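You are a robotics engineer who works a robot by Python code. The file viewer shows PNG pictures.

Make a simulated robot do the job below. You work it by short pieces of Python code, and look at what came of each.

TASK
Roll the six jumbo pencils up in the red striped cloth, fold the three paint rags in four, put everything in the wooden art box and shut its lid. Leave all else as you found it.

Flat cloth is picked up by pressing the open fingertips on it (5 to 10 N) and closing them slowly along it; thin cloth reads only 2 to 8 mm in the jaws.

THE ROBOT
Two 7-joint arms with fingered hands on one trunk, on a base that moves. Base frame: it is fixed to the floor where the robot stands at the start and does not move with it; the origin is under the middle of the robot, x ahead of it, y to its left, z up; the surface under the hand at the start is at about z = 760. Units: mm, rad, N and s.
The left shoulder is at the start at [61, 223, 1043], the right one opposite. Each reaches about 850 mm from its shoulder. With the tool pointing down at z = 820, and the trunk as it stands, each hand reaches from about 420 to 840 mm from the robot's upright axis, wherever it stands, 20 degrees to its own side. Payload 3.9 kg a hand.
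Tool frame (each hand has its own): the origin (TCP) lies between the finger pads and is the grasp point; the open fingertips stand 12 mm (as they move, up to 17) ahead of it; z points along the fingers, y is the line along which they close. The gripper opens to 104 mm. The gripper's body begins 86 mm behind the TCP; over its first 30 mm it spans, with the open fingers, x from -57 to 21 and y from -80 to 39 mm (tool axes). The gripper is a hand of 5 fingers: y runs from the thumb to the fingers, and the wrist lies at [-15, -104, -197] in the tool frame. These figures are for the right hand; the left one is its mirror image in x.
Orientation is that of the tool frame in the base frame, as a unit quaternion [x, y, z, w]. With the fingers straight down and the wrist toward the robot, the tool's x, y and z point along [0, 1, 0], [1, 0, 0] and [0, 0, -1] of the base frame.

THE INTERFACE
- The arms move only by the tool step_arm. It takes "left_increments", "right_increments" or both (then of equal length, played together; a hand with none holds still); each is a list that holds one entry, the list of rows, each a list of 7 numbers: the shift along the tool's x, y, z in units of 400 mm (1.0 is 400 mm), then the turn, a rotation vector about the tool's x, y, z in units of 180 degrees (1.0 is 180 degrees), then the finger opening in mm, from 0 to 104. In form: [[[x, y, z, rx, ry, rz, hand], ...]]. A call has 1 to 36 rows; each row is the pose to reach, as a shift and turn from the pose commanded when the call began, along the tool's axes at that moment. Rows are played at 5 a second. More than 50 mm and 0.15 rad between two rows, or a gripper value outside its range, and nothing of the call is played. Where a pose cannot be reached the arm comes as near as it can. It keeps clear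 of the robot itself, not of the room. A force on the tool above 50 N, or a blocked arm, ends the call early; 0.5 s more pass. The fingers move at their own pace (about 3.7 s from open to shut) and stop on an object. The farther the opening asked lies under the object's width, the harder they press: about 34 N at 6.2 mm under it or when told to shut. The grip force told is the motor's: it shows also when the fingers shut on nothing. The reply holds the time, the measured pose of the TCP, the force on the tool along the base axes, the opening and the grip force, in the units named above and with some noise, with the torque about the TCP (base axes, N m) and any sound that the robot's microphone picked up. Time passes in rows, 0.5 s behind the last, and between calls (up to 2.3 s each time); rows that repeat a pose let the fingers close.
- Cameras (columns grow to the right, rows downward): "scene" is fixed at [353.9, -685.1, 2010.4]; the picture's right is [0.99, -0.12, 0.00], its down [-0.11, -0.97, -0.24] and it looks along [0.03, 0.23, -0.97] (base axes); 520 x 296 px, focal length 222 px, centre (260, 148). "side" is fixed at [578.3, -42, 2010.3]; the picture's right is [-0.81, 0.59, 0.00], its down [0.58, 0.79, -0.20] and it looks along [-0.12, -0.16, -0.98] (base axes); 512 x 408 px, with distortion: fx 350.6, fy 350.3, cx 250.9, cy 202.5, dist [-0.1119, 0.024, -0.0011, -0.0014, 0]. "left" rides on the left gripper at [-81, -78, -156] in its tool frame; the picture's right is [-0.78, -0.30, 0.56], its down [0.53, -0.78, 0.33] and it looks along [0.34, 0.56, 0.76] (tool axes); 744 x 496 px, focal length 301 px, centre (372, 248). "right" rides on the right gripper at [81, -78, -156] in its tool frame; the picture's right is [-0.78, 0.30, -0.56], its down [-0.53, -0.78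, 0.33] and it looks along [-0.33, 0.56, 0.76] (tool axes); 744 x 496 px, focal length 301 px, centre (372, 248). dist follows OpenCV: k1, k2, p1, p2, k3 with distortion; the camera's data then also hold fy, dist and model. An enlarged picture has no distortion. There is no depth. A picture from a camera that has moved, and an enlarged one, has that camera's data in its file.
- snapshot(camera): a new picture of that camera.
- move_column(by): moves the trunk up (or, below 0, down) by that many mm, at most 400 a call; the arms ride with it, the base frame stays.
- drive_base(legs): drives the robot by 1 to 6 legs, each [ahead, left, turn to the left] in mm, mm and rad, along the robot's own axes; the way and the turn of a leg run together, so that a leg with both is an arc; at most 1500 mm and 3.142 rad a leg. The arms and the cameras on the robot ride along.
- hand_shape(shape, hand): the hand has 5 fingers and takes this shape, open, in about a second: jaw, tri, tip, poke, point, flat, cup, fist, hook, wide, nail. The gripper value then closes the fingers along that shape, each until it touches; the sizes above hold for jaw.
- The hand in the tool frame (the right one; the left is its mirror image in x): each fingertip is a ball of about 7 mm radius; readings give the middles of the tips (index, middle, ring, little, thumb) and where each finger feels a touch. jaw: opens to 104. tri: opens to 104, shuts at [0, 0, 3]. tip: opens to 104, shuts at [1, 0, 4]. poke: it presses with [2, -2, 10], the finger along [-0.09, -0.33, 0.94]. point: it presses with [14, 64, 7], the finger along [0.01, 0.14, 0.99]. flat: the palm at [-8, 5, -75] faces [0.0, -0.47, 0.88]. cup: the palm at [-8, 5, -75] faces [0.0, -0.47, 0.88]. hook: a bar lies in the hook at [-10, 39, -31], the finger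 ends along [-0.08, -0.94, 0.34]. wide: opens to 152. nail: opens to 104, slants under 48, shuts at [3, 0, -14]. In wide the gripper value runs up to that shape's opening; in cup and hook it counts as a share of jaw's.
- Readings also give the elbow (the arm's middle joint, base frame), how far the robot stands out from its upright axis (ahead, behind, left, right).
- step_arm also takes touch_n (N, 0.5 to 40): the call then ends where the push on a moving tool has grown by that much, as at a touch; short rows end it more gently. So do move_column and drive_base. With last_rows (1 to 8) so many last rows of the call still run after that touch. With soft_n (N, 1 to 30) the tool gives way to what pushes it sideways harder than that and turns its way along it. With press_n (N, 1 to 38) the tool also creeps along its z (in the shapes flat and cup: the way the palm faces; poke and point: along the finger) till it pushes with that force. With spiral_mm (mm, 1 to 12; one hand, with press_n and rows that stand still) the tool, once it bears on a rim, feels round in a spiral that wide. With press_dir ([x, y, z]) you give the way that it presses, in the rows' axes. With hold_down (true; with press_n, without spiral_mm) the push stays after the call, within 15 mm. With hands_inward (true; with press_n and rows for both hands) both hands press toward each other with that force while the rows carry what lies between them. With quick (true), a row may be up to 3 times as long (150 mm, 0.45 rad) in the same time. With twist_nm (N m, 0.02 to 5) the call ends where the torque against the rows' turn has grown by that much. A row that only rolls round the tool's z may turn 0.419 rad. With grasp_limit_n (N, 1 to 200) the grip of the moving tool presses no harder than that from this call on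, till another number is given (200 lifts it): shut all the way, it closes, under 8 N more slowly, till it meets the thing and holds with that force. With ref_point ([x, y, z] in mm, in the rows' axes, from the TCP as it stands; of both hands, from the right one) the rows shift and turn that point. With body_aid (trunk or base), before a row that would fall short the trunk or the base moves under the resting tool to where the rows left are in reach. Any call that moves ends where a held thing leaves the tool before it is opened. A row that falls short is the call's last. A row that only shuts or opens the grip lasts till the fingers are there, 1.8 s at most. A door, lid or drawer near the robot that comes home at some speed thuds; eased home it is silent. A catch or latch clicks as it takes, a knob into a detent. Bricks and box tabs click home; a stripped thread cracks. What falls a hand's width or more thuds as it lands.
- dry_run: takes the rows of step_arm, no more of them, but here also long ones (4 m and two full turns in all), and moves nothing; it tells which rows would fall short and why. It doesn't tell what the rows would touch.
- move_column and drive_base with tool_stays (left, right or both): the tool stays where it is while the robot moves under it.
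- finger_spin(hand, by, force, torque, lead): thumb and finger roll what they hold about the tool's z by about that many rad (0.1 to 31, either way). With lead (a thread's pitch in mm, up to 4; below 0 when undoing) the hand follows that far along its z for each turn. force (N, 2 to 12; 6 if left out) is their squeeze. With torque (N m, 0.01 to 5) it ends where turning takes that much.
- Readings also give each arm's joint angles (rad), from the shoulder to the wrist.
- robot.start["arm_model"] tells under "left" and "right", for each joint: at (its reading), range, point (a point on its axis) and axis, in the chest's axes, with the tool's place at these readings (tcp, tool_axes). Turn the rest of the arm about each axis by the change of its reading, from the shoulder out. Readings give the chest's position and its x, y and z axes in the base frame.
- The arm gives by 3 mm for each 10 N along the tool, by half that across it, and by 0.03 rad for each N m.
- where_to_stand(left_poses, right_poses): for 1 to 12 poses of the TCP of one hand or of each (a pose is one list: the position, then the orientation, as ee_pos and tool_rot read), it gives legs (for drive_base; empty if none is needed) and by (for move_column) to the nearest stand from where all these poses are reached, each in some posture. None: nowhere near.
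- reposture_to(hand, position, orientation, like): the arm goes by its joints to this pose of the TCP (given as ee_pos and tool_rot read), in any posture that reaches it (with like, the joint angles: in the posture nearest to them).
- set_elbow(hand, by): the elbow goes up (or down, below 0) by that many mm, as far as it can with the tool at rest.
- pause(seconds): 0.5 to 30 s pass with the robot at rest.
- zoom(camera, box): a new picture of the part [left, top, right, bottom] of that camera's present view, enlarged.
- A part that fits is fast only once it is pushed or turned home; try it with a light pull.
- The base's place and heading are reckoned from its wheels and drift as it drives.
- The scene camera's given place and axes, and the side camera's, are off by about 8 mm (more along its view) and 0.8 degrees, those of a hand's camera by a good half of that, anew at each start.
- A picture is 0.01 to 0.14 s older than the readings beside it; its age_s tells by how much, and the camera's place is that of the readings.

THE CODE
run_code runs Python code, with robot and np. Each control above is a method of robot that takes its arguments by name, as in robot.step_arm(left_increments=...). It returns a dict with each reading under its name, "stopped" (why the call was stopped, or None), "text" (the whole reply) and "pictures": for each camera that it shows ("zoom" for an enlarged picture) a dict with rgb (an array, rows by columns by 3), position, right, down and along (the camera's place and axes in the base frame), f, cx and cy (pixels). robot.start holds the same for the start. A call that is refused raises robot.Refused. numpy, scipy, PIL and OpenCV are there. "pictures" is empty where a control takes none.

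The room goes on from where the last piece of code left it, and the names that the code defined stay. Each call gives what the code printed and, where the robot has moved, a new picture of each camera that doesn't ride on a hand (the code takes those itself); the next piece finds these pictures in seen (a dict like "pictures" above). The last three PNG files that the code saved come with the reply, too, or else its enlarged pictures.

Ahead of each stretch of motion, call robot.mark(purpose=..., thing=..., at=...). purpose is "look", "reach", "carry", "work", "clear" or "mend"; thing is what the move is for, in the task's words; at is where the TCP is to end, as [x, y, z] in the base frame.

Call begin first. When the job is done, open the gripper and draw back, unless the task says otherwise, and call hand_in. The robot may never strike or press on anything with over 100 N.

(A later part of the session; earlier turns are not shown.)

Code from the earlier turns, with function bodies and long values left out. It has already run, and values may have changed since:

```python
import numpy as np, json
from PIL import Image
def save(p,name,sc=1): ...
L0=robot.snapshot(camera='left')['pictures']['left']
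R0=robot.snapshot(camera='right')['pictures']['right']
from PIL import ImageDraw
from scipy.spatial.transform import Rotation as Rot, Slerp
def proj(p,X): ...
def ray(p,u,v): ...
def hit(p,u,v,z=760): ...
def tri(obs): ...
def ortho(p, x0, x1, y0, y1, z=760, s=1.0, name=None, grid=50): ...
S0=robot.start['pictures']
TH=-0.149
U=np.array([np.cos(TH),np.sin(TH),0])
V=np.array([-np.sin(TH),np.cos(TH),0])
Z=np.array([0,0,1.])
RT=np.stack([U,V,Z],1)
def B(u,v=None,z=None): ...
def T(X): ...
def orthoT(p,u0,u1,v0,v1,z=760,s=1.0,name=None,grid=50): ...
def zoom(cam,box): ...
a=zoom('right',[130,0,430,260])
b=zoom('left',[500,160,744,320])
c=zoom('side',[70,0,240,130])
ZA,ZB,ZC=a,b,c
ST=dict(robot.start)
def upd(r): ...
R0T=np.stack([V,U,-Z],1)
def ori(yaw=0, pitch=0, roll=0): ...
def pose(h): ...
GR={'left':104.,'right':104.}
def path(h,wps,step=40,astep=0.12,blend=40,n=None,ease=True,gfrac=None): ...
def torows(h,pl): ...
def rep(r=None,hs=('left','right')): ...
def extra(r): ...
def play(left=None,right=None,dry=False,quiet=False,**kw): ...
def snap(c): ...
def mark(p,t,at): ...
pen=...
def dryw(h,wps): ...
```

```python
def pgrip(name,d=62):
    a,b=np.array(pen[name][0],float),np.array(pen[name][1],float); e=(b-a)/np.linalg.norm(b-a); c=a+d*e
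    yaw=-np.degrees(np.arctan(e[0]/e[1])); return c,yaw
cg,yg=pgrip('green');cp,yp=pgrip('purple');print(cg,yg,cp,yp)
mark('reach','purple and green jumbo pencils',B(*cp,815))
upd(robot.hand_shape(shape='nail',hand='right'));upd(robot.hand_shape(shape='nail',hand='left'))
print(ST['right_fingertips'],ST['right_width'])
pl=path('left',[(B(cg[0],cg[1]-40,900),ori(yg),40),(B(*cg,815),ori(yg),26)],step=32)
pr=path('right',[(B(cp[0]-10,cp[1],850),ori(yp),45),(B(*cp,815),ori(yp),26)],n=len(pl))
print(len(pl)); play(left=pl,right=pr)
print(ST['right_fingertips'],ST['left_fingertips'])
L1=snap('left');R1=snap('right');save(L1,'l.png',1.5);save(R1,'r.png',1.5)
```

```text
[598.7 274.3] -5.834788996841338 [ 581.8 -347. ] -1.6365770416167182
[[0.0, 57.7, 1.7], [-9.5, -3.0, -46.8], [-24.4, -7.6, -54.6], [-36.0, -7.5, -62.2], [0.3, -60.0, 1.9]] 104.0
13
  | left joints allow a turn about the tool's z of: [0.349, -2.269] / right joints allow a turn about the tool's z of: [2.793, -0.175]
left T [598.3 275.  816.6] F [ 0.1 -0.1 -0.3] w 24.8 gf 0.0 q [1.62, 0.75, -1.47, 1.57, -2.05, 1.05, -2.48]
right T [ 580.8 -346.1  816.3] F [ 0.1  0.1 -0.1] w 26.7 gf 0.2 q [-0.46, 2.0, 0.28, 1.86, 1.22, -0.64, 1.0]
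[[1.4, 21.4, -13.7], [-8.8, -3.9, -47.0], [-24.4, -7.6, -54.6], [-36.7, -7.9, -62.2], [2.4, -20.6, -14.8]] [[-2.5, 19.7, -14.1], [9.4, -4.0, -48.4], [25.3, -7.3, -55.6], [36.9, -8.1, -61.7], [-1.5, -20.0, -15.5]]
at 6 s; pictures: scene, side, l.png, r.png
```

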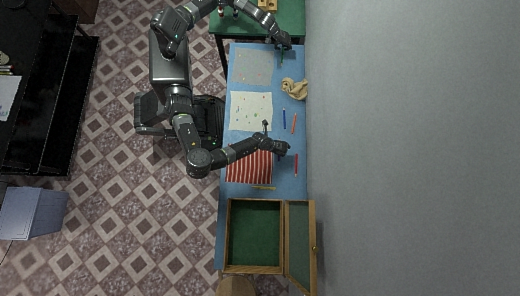

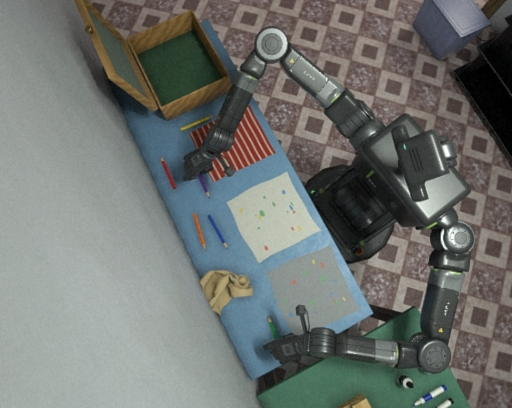

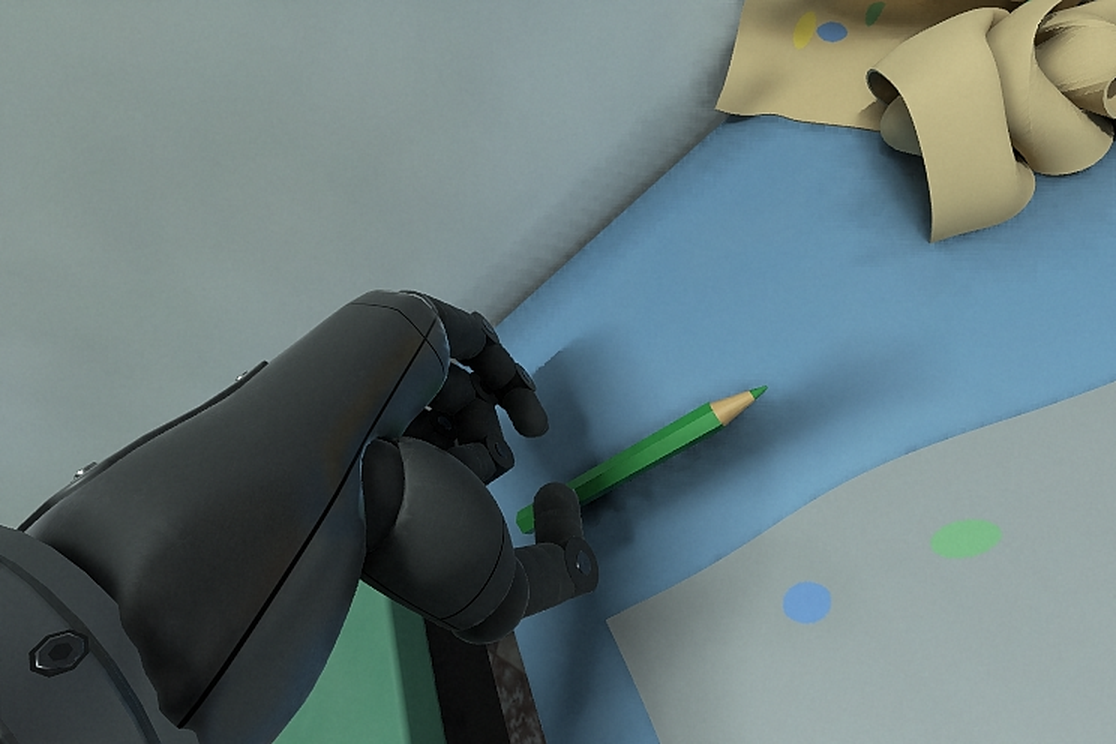

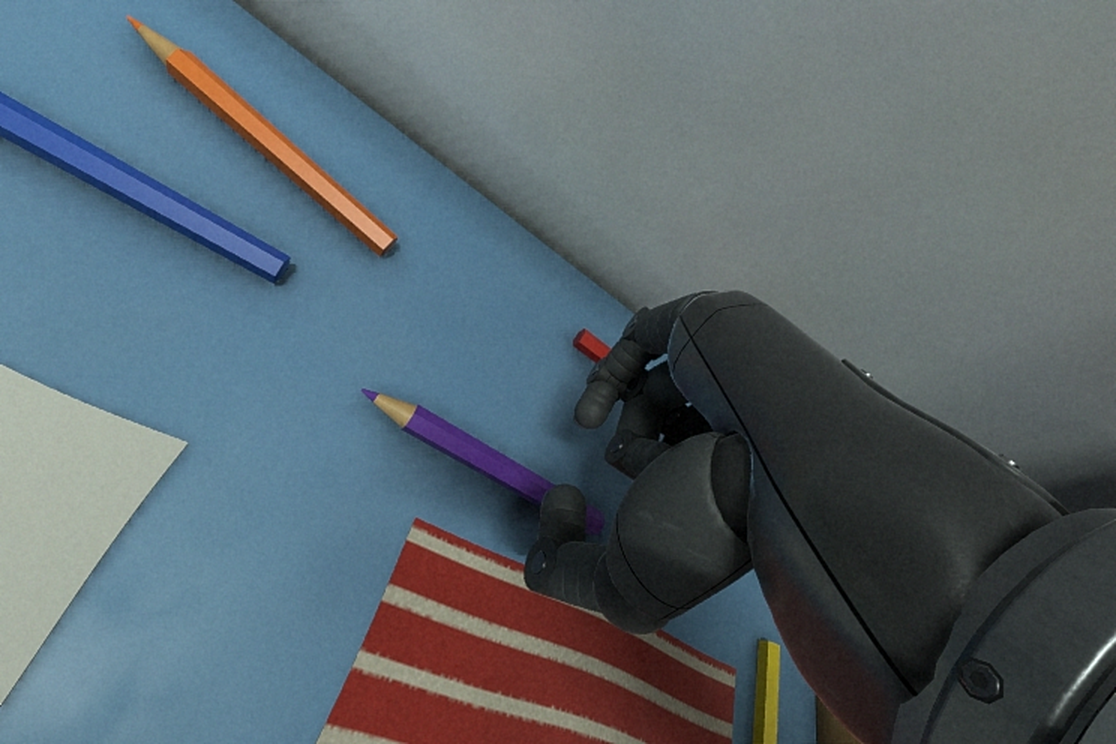

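```python
def tips(h):
    p,r=pose(h); return p+r.apply(np.array(ST[h+'_fingertips'],float))
def overlay(p,pts,name=None,sc=1.5,rad=None):
    im=Image.fromarray(p['rgb']).resize((int(p['rgb'].shape[1]*sc),int(p['rgb'].shape[0]*sc)),Image.LANCZOS); d=ImageDraw.Draw(im)
    for X in pts:
        u,v=proj(p,X)*sc; r=3 if rad is None else rad*p['f']*sc/np.linalg.norm(X-p['position'])
        d.ellipse([u-r,v-r,u+r,v+r],outline=(255,255,0))
    if name: im.save(name)
    return im
zl=zoom('left',[310,230,530,380]);zr=zoom('right',[220,230,440,380])
overlay(zl,tips('left')[[0,4]],'l.png',1.5,7);overlay(zr,tips('right')[[0,4]],'r.png',1.5,7)
def HT(p,u,v,z=760,sc=1.5): return T(hit(p,u/sc,v/sc,z))
print('green',HT(L1,768,386,766),HT(L1,523,521,766))
print('purple',HT(R1,361,390,766),HT(R1,598,522,766))
print('orange',HT(R1,126,16,766),HT(R1,390,246,766),'blue end',HT(R1,283,272,766),'red end',HT(R1,580,338,766))
print('tri orange tip',[T(tri(o)[0]) for o in ([(R1,126/1.5,16/1.5),(ZA,400/1.5,69/1.5)],[(R1,126/1.5,16/1.5),(ZB,249/1.5,346/1.5)])])
print('tri purple tip',T(tri([(R1,361/1.5,390/1.5),(ZA,570/1.5,463/1.5)])[0]))
print('tri corner',T(tri([(R1,188/1.5,443/1.5),(ZA,403/1.5,459/1.5)])[0]),T(tri([(R1,415/1.5,518/1.5),(ZA,607/1.5,608/1.5)])[0]))
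print('tri green tip',T(tri([(L1,768/1.5,386/1.5),(L0,583/1.5,537/1.5)])[0]))
```

```text
green [590.2 191.6 766. ] [606.6 334.9 766. ]
purple [ 583.1 -268.6  766. ] [ 580.8 -409.5  766. ]
orange [ 682.3 -104.2  766. ] [ 658.5 -243.   766. ] blue end [ 613.8 -215.   766. ] red end [ 682.2 -363.1  766. ]
tri orange tip [array([ 678.1, -107.9,  770.7]), array([ 678.2, -107.2,  770.1])]
tri purple tip [ 582.4 -268.6  768.1]
tri corner [ 536.  -228.4  762.5] [ 544.9 -316.8  761.3]
tri green tip [589.1 191.5 767.1]
at 6 s; pictures: l.png, r.png
```

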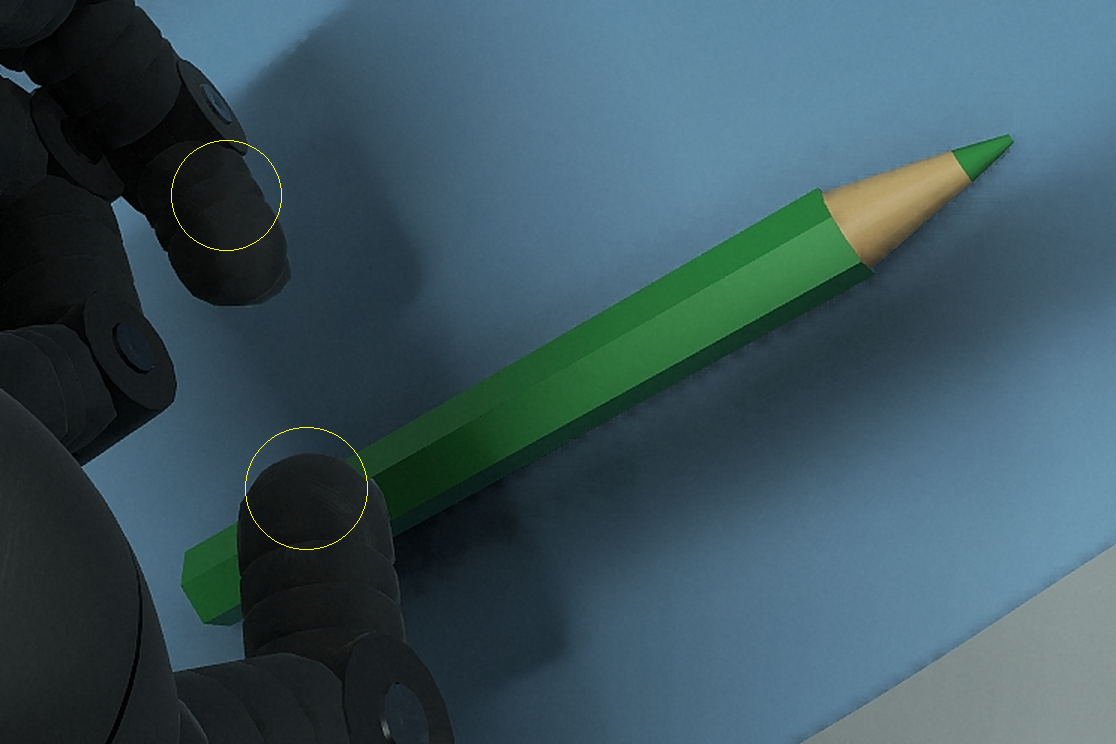

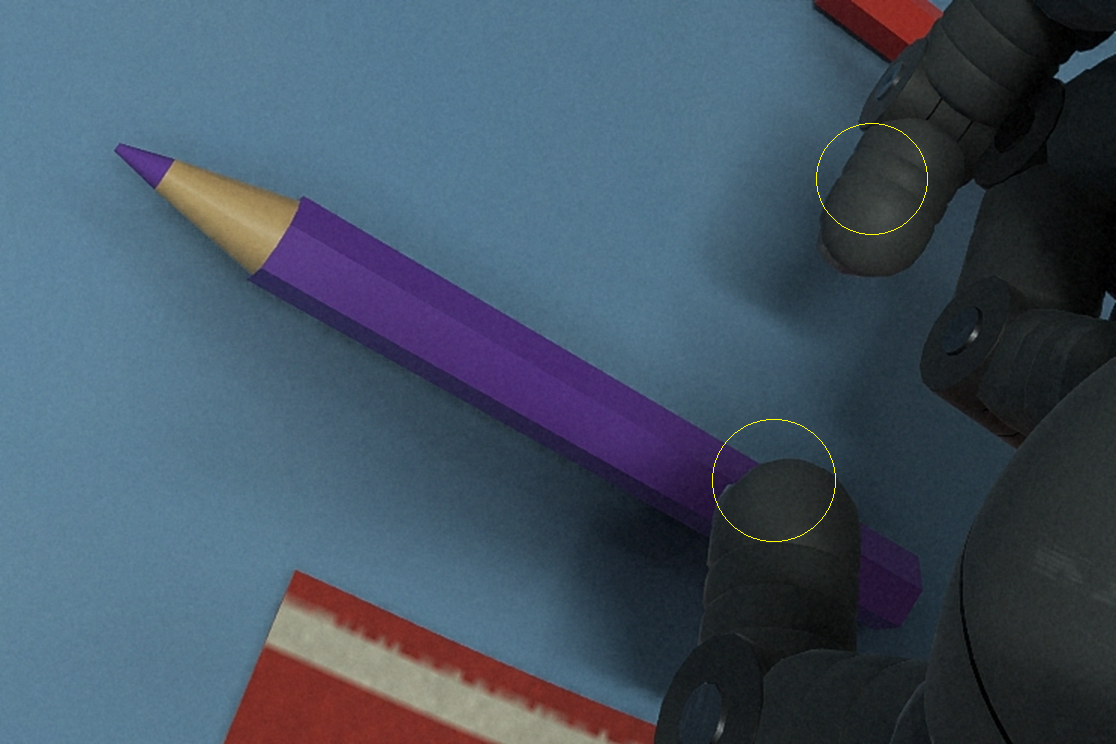

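```python
def tipsS(S,h):
    return np.array(S[h+'_ee_pos'])+Rot.from_quat(S[h+'_tool_rot']).apply(np.array(S[h+'_fingertips'],float))
a=overlay(L0,tipsS(robot.start,'left'),None,3,7).crop((800,560,1400,1400));b=overlay(R0,tipsS(robot.start,'right'),None,3,7).crop((850,560,1450,1400))
im=Image.new('RGB',(1200,840));im.paste(a,(0,0));im.paste(b,(600,0));im=Image.fromarray((255*(np.array(im)/255.)**0.6).astype('uint8'));im.save('a.png')
```

```text
at 6 s; pictures: a.png
```

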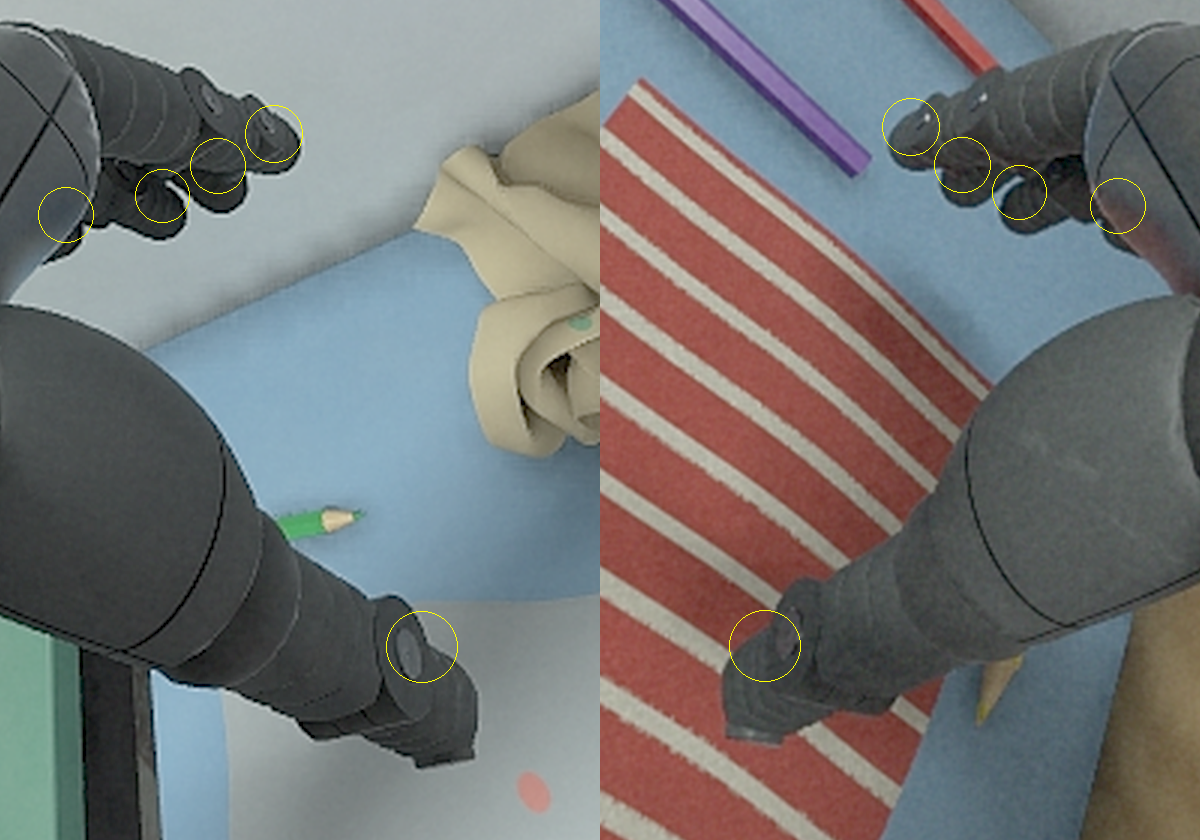

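```python
pen['green']=([606.6,334.9],[590.2,191.6]);pen['purple']=([580.8,-409.5],[583.1,-268.6]);pen['orange']=([658,-243],[681,-105]);pen['blue']=([613.5,-215],[608,-75])
cg,yg=pgrip('green');cp,yp=pgrip('purple')
mark('reach','purple and green jumbo pencils',B(*cp,754))
pl=path('left',[(B(cg[0]+1,cg[1],761),ori(yg),26)],step=18);pr=path('right',[(B(cp[0]+1,cp[1]-2,761),ori(yp),26)],n=len(pl))
play(left=pl,right=pr)
def hold(h,n,g=None): 
    p,r=pose(h); return [(p,r,GR[h] if g is None else g)]*n
play(left=hold('left',6),right=hold('right',6),press_n=3)
zl=zoom('left',[280,210,560,400]);zr=zoom('right',[190,210,470,400]);save(zl,'l.png',1.2);save(zr,'r.png',1.2)
```

```text
| left joints allow a turn about the tool's z of: [0.349, -2.269] / right joints allow a turn about the tool's z of: [2.443, -0.175]
left T [600.7 272.5 761. ] F [-0.1 -0.1  0. ] w 25.4 gf 0.0 q [1.52, 0.73, -1.49, 1.53, -2.13, 0.95, -2.46]
right T [ 583.  -349.7  761.6] F [0.  0.  0.3] w 27.1 gf 0.1 q [-0.66, 2.0, 0.34, 1.82, 1.01, -0.55, 1.17]
  | left_touch: [[-6.1, 16.3, -5.7], -, -, -, -] / left joints allow a turn about the tool's z of: [0.349, -2.269] / right joints allow a turn about the tool's z of: [2.443, -0.175]
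left T [600.5 272.7 753.5] F [-0.2  0.   0.7] w 25.4 gf 0.1 q [1.51, 0.73, -1.5, 1.52, -2.14, 0.93, -2.45]
right T [ 583.1 -350.   754. ] F [ 0.  -0.2  0.1] w 27.1 gf 0.1 q [-0.69, 2.0, 0.35, 1.81, 0.98, -0.54, 1.19]
at 9 s; pictures: scene, side, l.png, r.png
```

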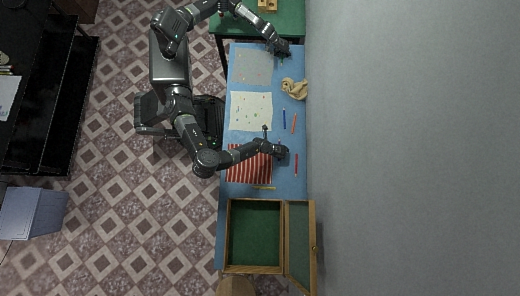

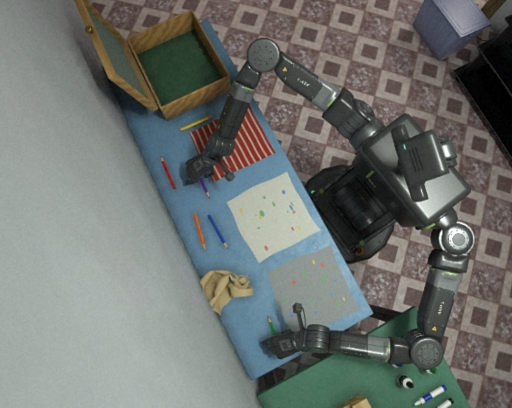

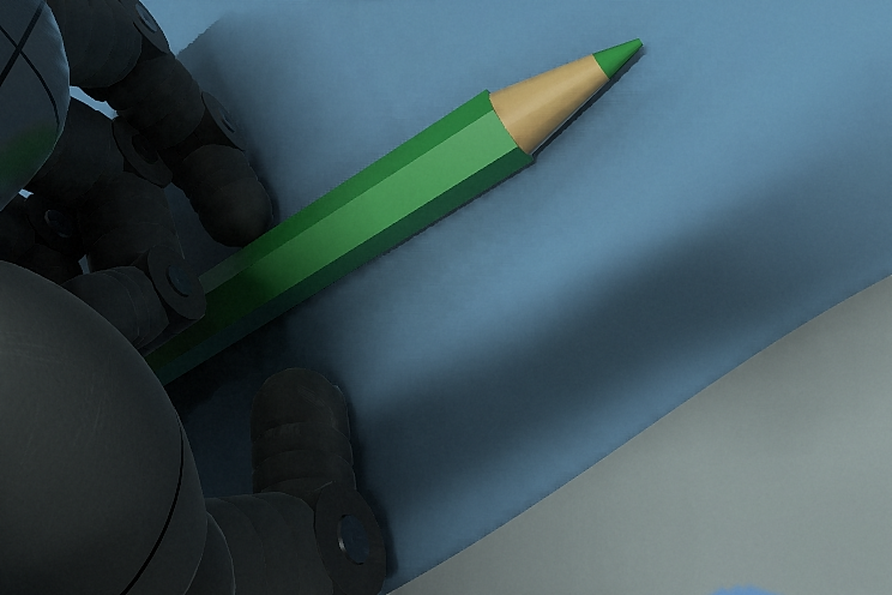

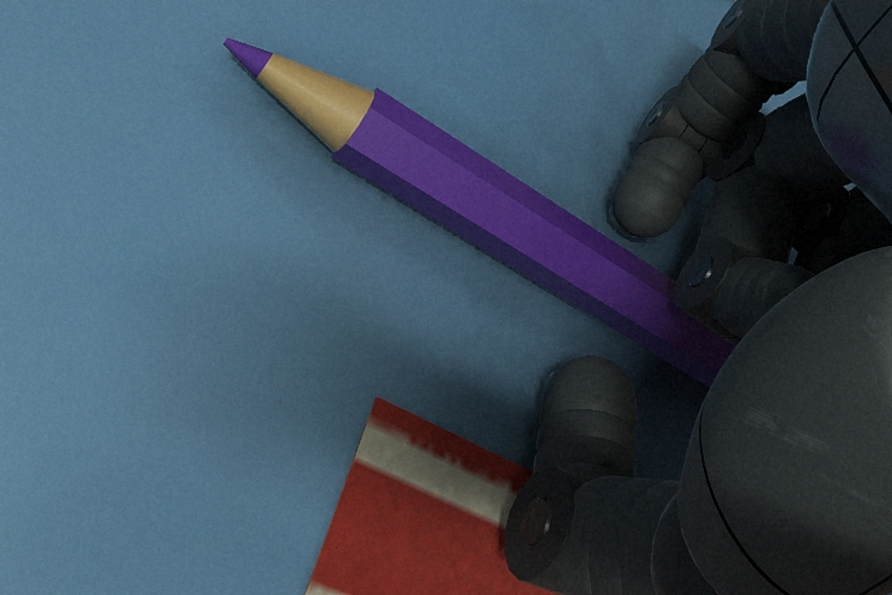

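```python
mark('reach','purple and green jumbo pencils',B(*cp,753))
play(left=hold('left',7,0),right=hold('right',7,0),press_n=3,grasp_limit_n=5)
def up(h,dz,step=8,g=None):
    p,r=pose(h); n=int(np.ceil(abs(dz)/step)); return [(p+Z*dz*(i+1)/n,r,GR[h] if g is None else g) for i in range(n)]
if 5<ST['left_width']<18 and 5<ST['right_width']<18:
    mark('carry','purple and green jumbo pencils',B(*cp,795))
    play(left=up('left',40),right=up('right',40))
print(ST['right_fingertips'],ST['left_fingertips'])
zl=zoom('left',[280,210,560,400]);zr=zoom('right',[190,210,470,400]);save(zl,'l.png',1.2);save(zr,'r.png',1.2)
```

```text
| left_touch: [[-4.7, 7.7, -12.1], -, -, -, [-3.2, -8.0, -12.9]] / right_touch: [[3.7, 6.3, -11.4], -, -, -, [3.2, -8.2, -12.3]] / left joints allow a turn about the tool's z of: [0.349, -2.269] / right joints allow a turn about the tool's z of: [2.443, -0.175]
left T [600.4 273.2 752.8] F [-0.5  1.2  3.2] w 9.0 gf 4.8 q [1.51, 0.73, -1.5, 1.52, -2.14, 0.93, -2.45]
right T [ 582.8 -349.8  754.1] F [-0.3  0.3  1.9] w 8.8 gf 5.2 q [-0.7, 2.0, 0.35, 1.81, 0.98, -0.54, 1.19]
  | left_touch: [[-2.0, 4.7, -9.1], -, -, -, [-4.1, -8.2, -10.1]] / right_touch: [[-0.2, 5.5, -9.7], -, -, -, [2.9, -7.5, -12.1]] / left joints allow a turn about the tool's z of: [0.349, -2.269] / right joints allow a turn about the tool's z of: [2.793, -0.175]
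left T [600.6 272.6 792. ] F [-0.4  0.  -0.5] w 6.7 gf 5.4 q [1.57, 0.74, -1.47, 1.56, -2.08, 1.0, -2.47]
right T [ 582.6 -349.6  792.8] F [0.  0.2 0. ] w 8.4 gf 5.0 q [-0.53, 2.0, 0.29, 1.84, 1.14, -0.59, 1.05]
[[3.2, 10.2, -13.8], [-8.3, -2.7, -57.8], [-25.3, -5.3, -64.1], [-36.5, -5.6, -69.4], [3.1, -13.0, -14.6]] [[-3.9, 9.0, -13.1], [8.5, -3.2, -57.7], [25.0, -5.3, -63.7], [36.9, -6.1, -69.2], [-2.9, -13.6, -14.9]]
at 13 s; pictures: scene, side, l.png, r.png
```

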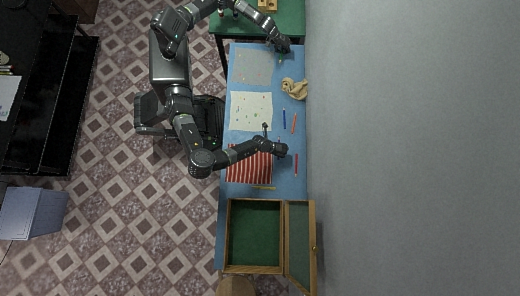

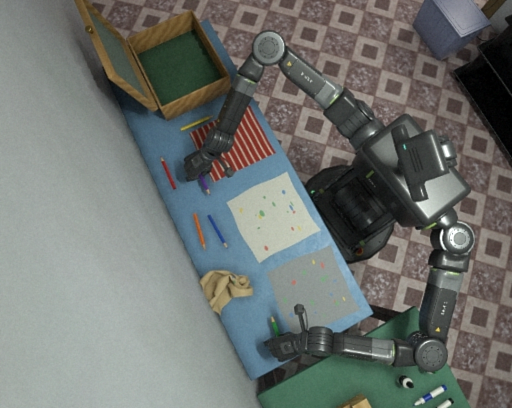

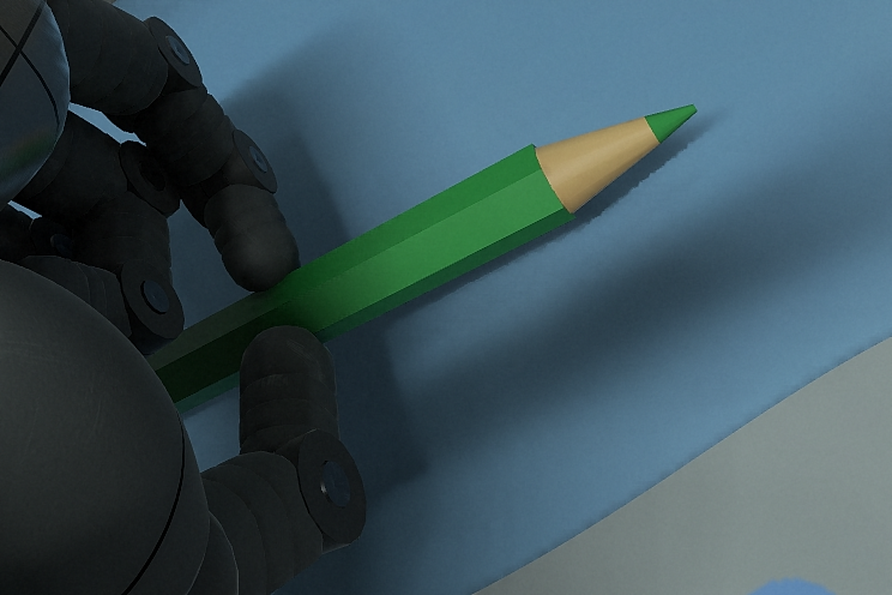

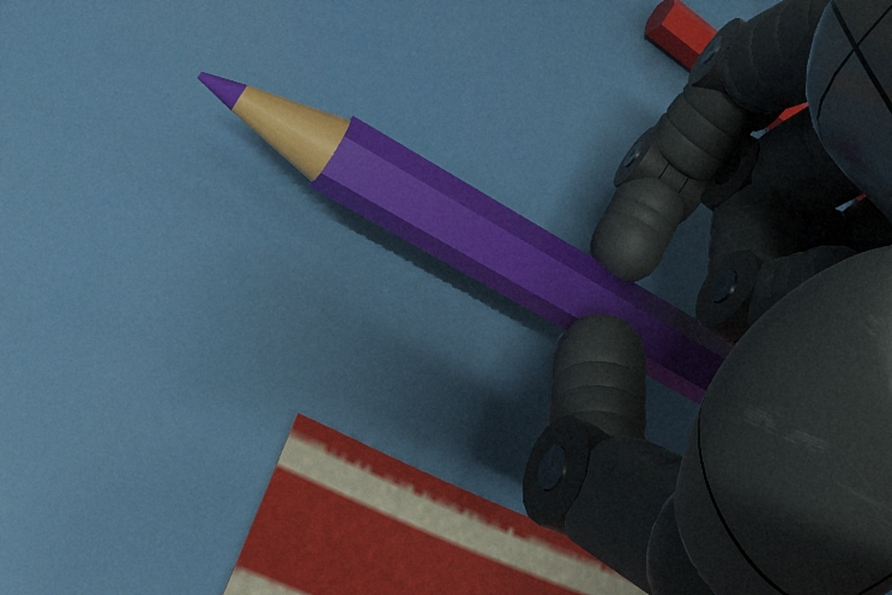

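```python
def inhand(h,p,u,v,sc=1.2,zt=-10.5):
    P,R=pose(h); o=R.inv().apply(p['position']-P); d=R.inv().apply(ray(p,u/sc,v/sc)); return o+d*(zt-o[2])/d[2]
print(inhand('right',zr,198,74),inhand('right',zr,335,149),inhand('right',zr,690,365))
print(inhand('left',zl,697,106),inhand('left',zl,555,180),inhand('left',zl,170,380))
mark('carry','purple jumbo pencil',B(417,-434,758.5))
play(right=path('right',[(B(560,-360,812),None),(B(425,-430,812),ori(0)),(B(417,-434,775),ori(0))],step=32))
R2=snap('right');save(R2,'r.png',1.5)
```

```text
[ 81.5  -8.8 -10.5] [ 57.2  -7.6 -10.5] [-23.   -7.7 -10.5]
[-82.3 -13.7 -10.5] [-57.7 -12.3 -10.5] [ 27.1  -7.3 -10.5]
  | left_touch: [[-2.0, 3.7, -9.3], -, -, -, [-4.0, -7.7, -9.6]] / right_touch: [[0.8, 3.3, -9.7], -, -, -, [2.6, -7.8, -10.0]] / right joints allow a turn about the tool's z of: [2.269, -6.283]
right T [ 417.1 -433.9  775.3] F [0.  0.  0.1] w 8.0 gf 4.6 q [0.61, 2.05, -1.07, 2.17, 0.89, -0.34, 1.04]
at 16 s; pictures: scene, side, r.png
```

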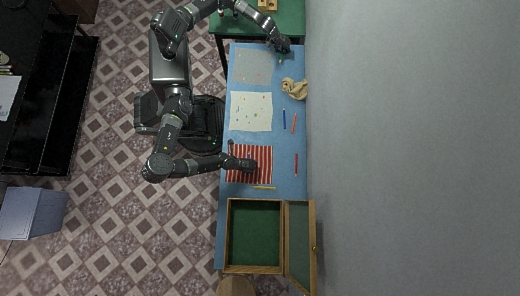

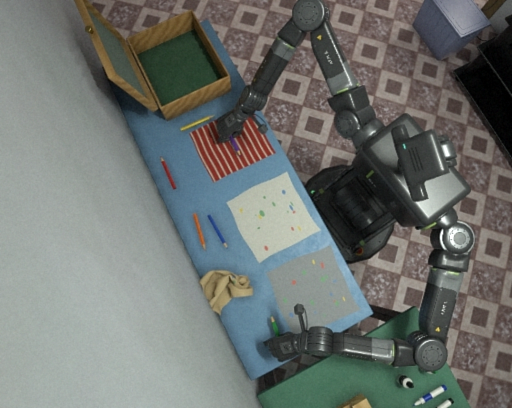

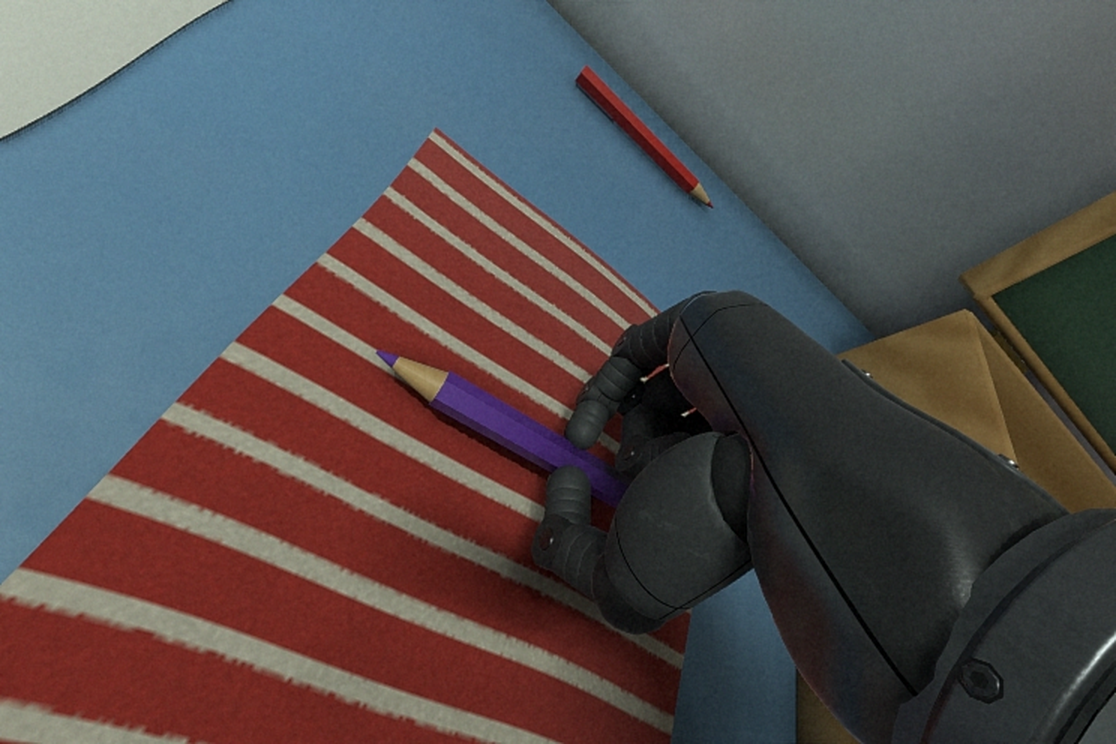

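```python
print('red',HT(R2,582,74,766),HT(R2,714,208,766), 'cloth corner',HT(R2,435,128,760.5))
mark('carry','purple jumbo pencil',B(417,-434,758.5))
play(right=path('right',[(B(417,-434,758.5),ori(0))],step=8)+[(B(417,-434,758.5),ori(0),24)]*2)
pen['red']=([686,-362],[679,-501]);cr,yr=pgrip('red');print(cr,yr)
mark('reach','red jumbo pencil',B(*cr,790))
play(right=path('right',[(B(419,-434,805),None,26),(B(660,-424,820),ori(yr)),(B(cr[0],cr[1],790),ori(yr))],step=35))
R3=snap('right');save(R3,'r.png',1.5)
save(zoom('side',[170,100,290,200]),'a.png',2)
```

```text
red [ 684.2 -362.3  766. ] [ 679.7 -503.5  766. ] cloth corner [ 545.2 -315.7  760.5]
  | left_touch: [[-2.2, 3.7, -9.5], -, -, -, [-4.0, -7.6, -9.6]] / right joints allow a turn about the tool's z of: [2.269, -6.283]
right T [ 417.  -433.6  758.3] F [0.  0.  0.2] w 24.4 gf 0.0 q [0.64, 2.0, -1.12, 2.16, 0.82, -0.35, 1.07]
[ 682.9 -423.9] -2.8829634525395402
  | left_touch: [[-2.3, 4.9, -8.8], -, -, -, [-3.8, -7.2, -9.9]] / right joints allow a turn about the tool's z of: [1.571, 0.0]
right T [ 683.  -422.5  790.6] F [-0.1 -0.2 -0.3] w 26.2 gf 0.0 q [-0.87, 2.16, 0.45, 1.26, 1.86, -0.44, 0.36]
at 21 s; pictures: scene, side, r.png, a.png
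```

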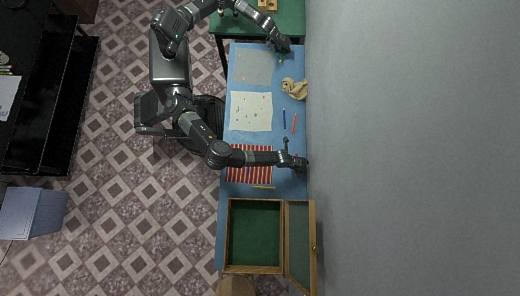

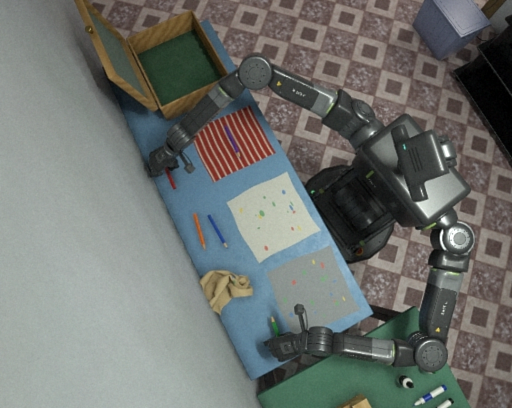

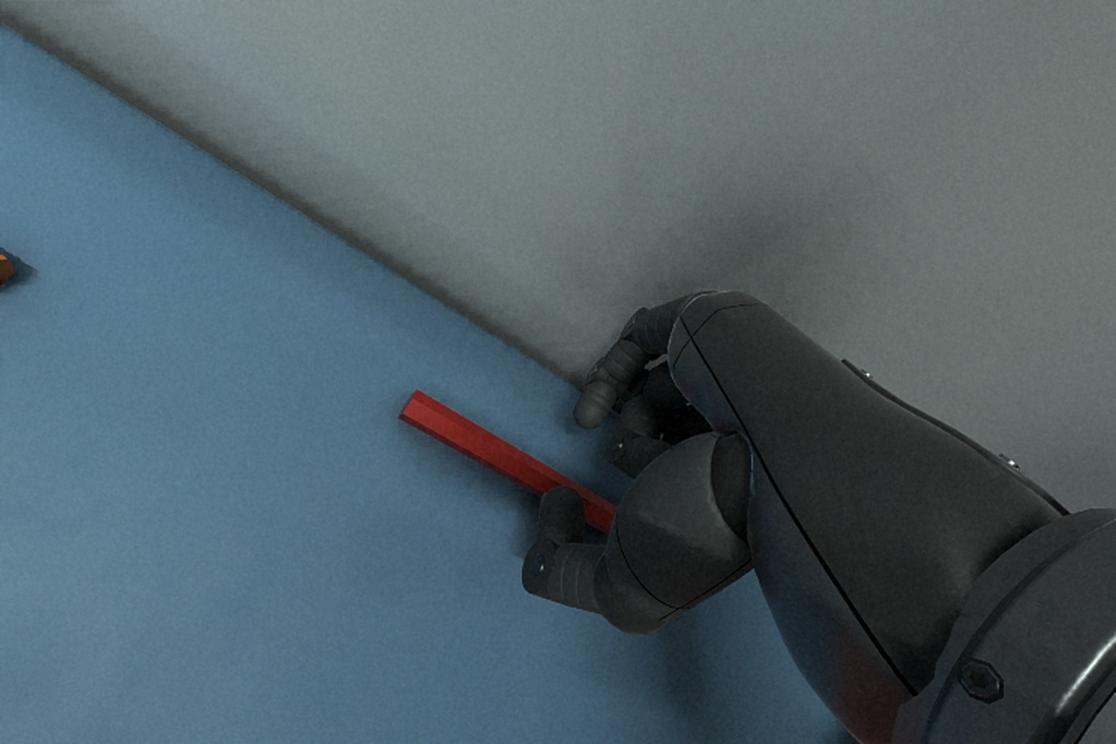

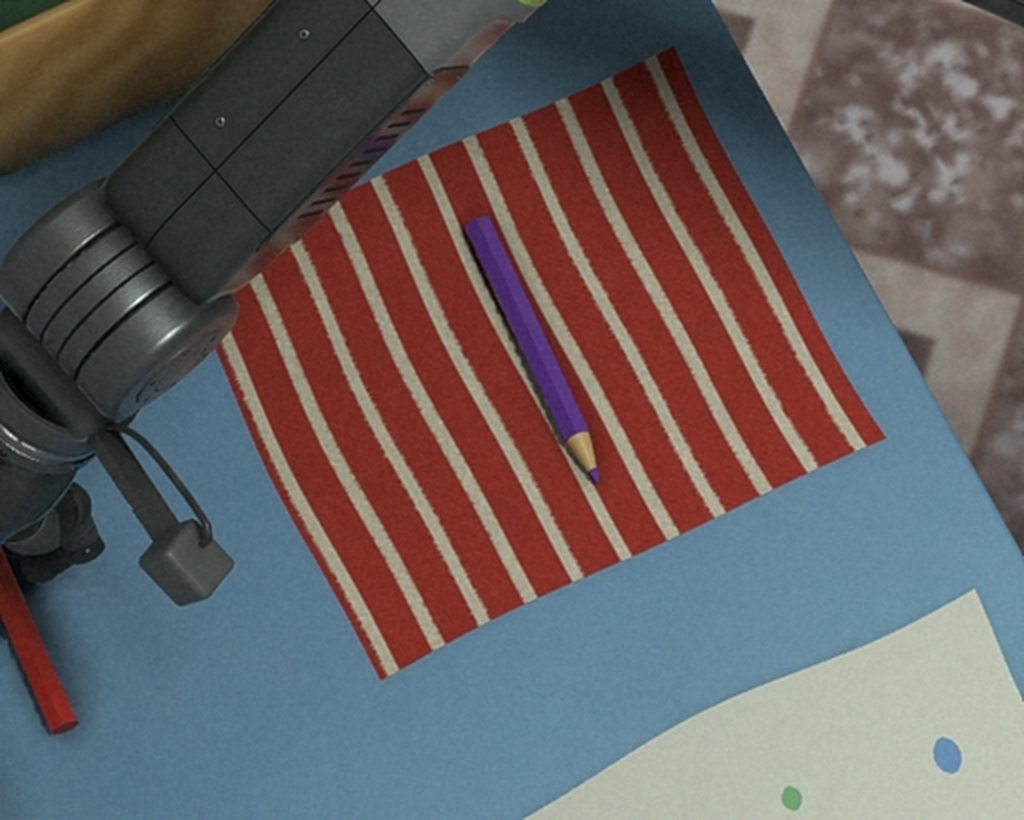

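```python
print('red',HT(R3,408,406,766),HT(R3,605,513,766))
def pickpen(h,c,yaw,name):
    mark('reach',name+' jumbo pencil',B(*c,753.5))
    r=play(**{h:path(h,[(B(*c,756.5),ori(yaw),26)],step=14)},quiet=True)
    if r['stopped']: rep(r); return False
    play(**{h:hold(h,4)},press_n=3,quiet=True); rep(None,(h,))
    play(**{h:hold(h,5,0)},press_n=3,grasp_limit_n=5)
    return 5<ST[h+'_width']<18
def carrypen(h,name,wps,step=35):
    mark('carry',name+' jumbo pencil',wps[-1][0])
    a=up(h,16); p,r=pose(h)
    old=ST[h+'_ee_pos']; ST[h+'_ee_pos']=a[-1][0]; b=path(h,wps,step=step); ST[h+'_ee_pos']=old
    return play(**{h:a+b})
if pickpen('right',[685.5,-427],yr,'red'):
    carrypen('right','red',[(B(675,-427,812),None),(B(405,-420,818),ori(0)),(B(398,-419,785),ori(0))])
R4=snap('right');save(R4,'r.png',1.5)
```

```text
red [ 680.1 -362.9  766. ] [ 678.1 -470.1  766. ]
right T [ 685.7 -427.6  752.6] F [-0.2  0.   0.8] w 26.2 gf 0.0 q [-0.99, 2.19, 0.48, 1.2, 1.88, -0.37, 0.36]
  | left_touch: [[-0.9, 3.2, -9.0], -, -, -, [-2.4, -7.9, -10.5]] / right_touch: [[4.0, 6.8, -12.1], -, -, -, [3.0, -7.9, -13.7]] / right joints allow a turn about the tool's z of: [0.0, 0.0]
right T [ 685.7 -427.3  752.3] F [ 0.  -0.3  3.4] w 9.2 gf 5.3 q [-0.99, 2.19, 0.48, 1.2, 1.88, -0.37, 0.35]
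  | left_touch: [[-0.7, 2.8, -8.3], -, -, -, [-2.6, -7.6, -10.8]] / right_touch: [[3.5, 5.8, -13.7], -, -, -, [3.2, -7.4, -13.4]] / right joints allow a turn about the tool's z of: [1.745, -6.283]
right T [ 397.8 -418.9  784.2] F [-0.2  0.2 -0.1] w 8.6 gf 4.5 q [0.69, 2.09, -1.12, 2.26, 0.86, -0.37, 1.07]
at 28 s; pictures: scene, side, r.png
```

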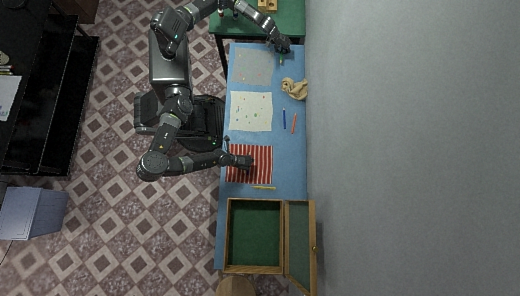

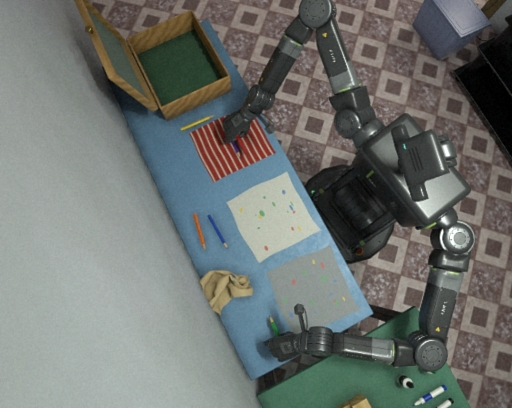

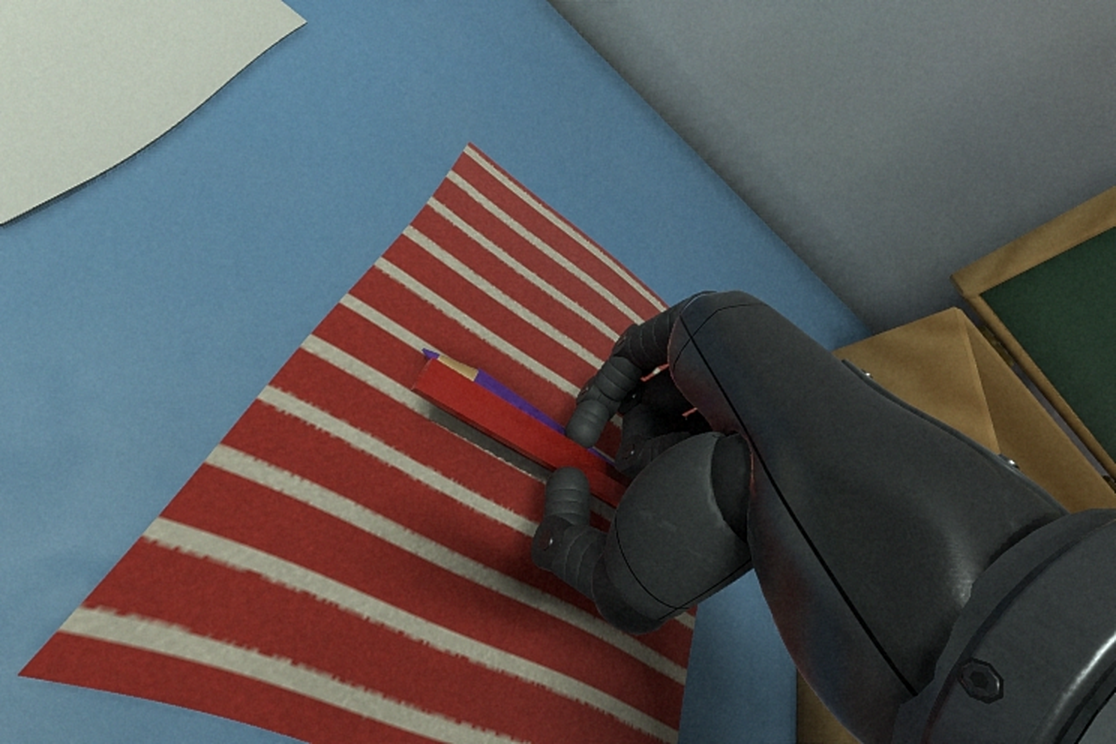

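```python
print('purple',HT(R4,422,351,767.5),HT(R4,476,378,767.5),'red in hand',inhand('right',R4,424,375,1.5,-12),inhand('right',R4,545,447,1.5,-12))
mark('carry','red jumbo pencil',B(398,-417,768))
play(right=path('right',[(B(398,-417,768),ori(0))],step=8)+[(B(398,-417,768),ori(0),24)]*2)
mark('clear','red jumbo pencil',B(398,-417,805))
cb,yb=pgrip('blue');print(cb,yb)
play(right=path('right',[(B(398,-417,805),None,26)],step=20),quiet=True)
R5=snap('right');save(R5,'r.png',1.5)
mark('reach','blue jumbo pencil',B(*cb,790))
play(right=path('right',[(B(cb[0]-15,cb[1]-20,820),ori(yb)),(B(cb[0]+3,cb[1]-3,790),ori(yb))],step=38))
R6=snap('right');save(R6,'r2.png',1.5)
save(zoom('side',[170,100,290,200]),'a.png',2)
```

```text
purple [ 413.2 -352.1  767.5] [ 415.8 -377.4  767.5] red in hand [ 64.6  -8.3 -12. ] [ 12.8  -7.7 -12. ]
  | left_touch: [[-0.2, 4.5, -9.4], -, -, -, [-1.5, -7.8, -9.2]] / right joints allow a turn about the tool's z of: [2.269, -6.283]
right T [ 397.4 -417.   768.5] F [-0.1  0.2  0.3] w 24.8 gf 0.0 q [0.74, 2.04, -1.2, 2.26, 0.76, -0.4, 1.12]
[ 611.1 -153. ] 2.2497487034576302
  | left_touch: [[0.6, 3.8, -8.8], -, -, -, [-2.0, -8.1, -9.5]] / right joints allow a turn about the tool's z of: [2.443, -2.793]
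right T [ 613.5 -155.2  790.8] F [-0.1 -0.3  0.3] w 25.6 gf 0.0 q [1.01, 0.73, -0.72, 1.82, 0.61, -1.5, 0.8]
at 35 s; pictures: scene, side, r.png, r2.png, a.png
```

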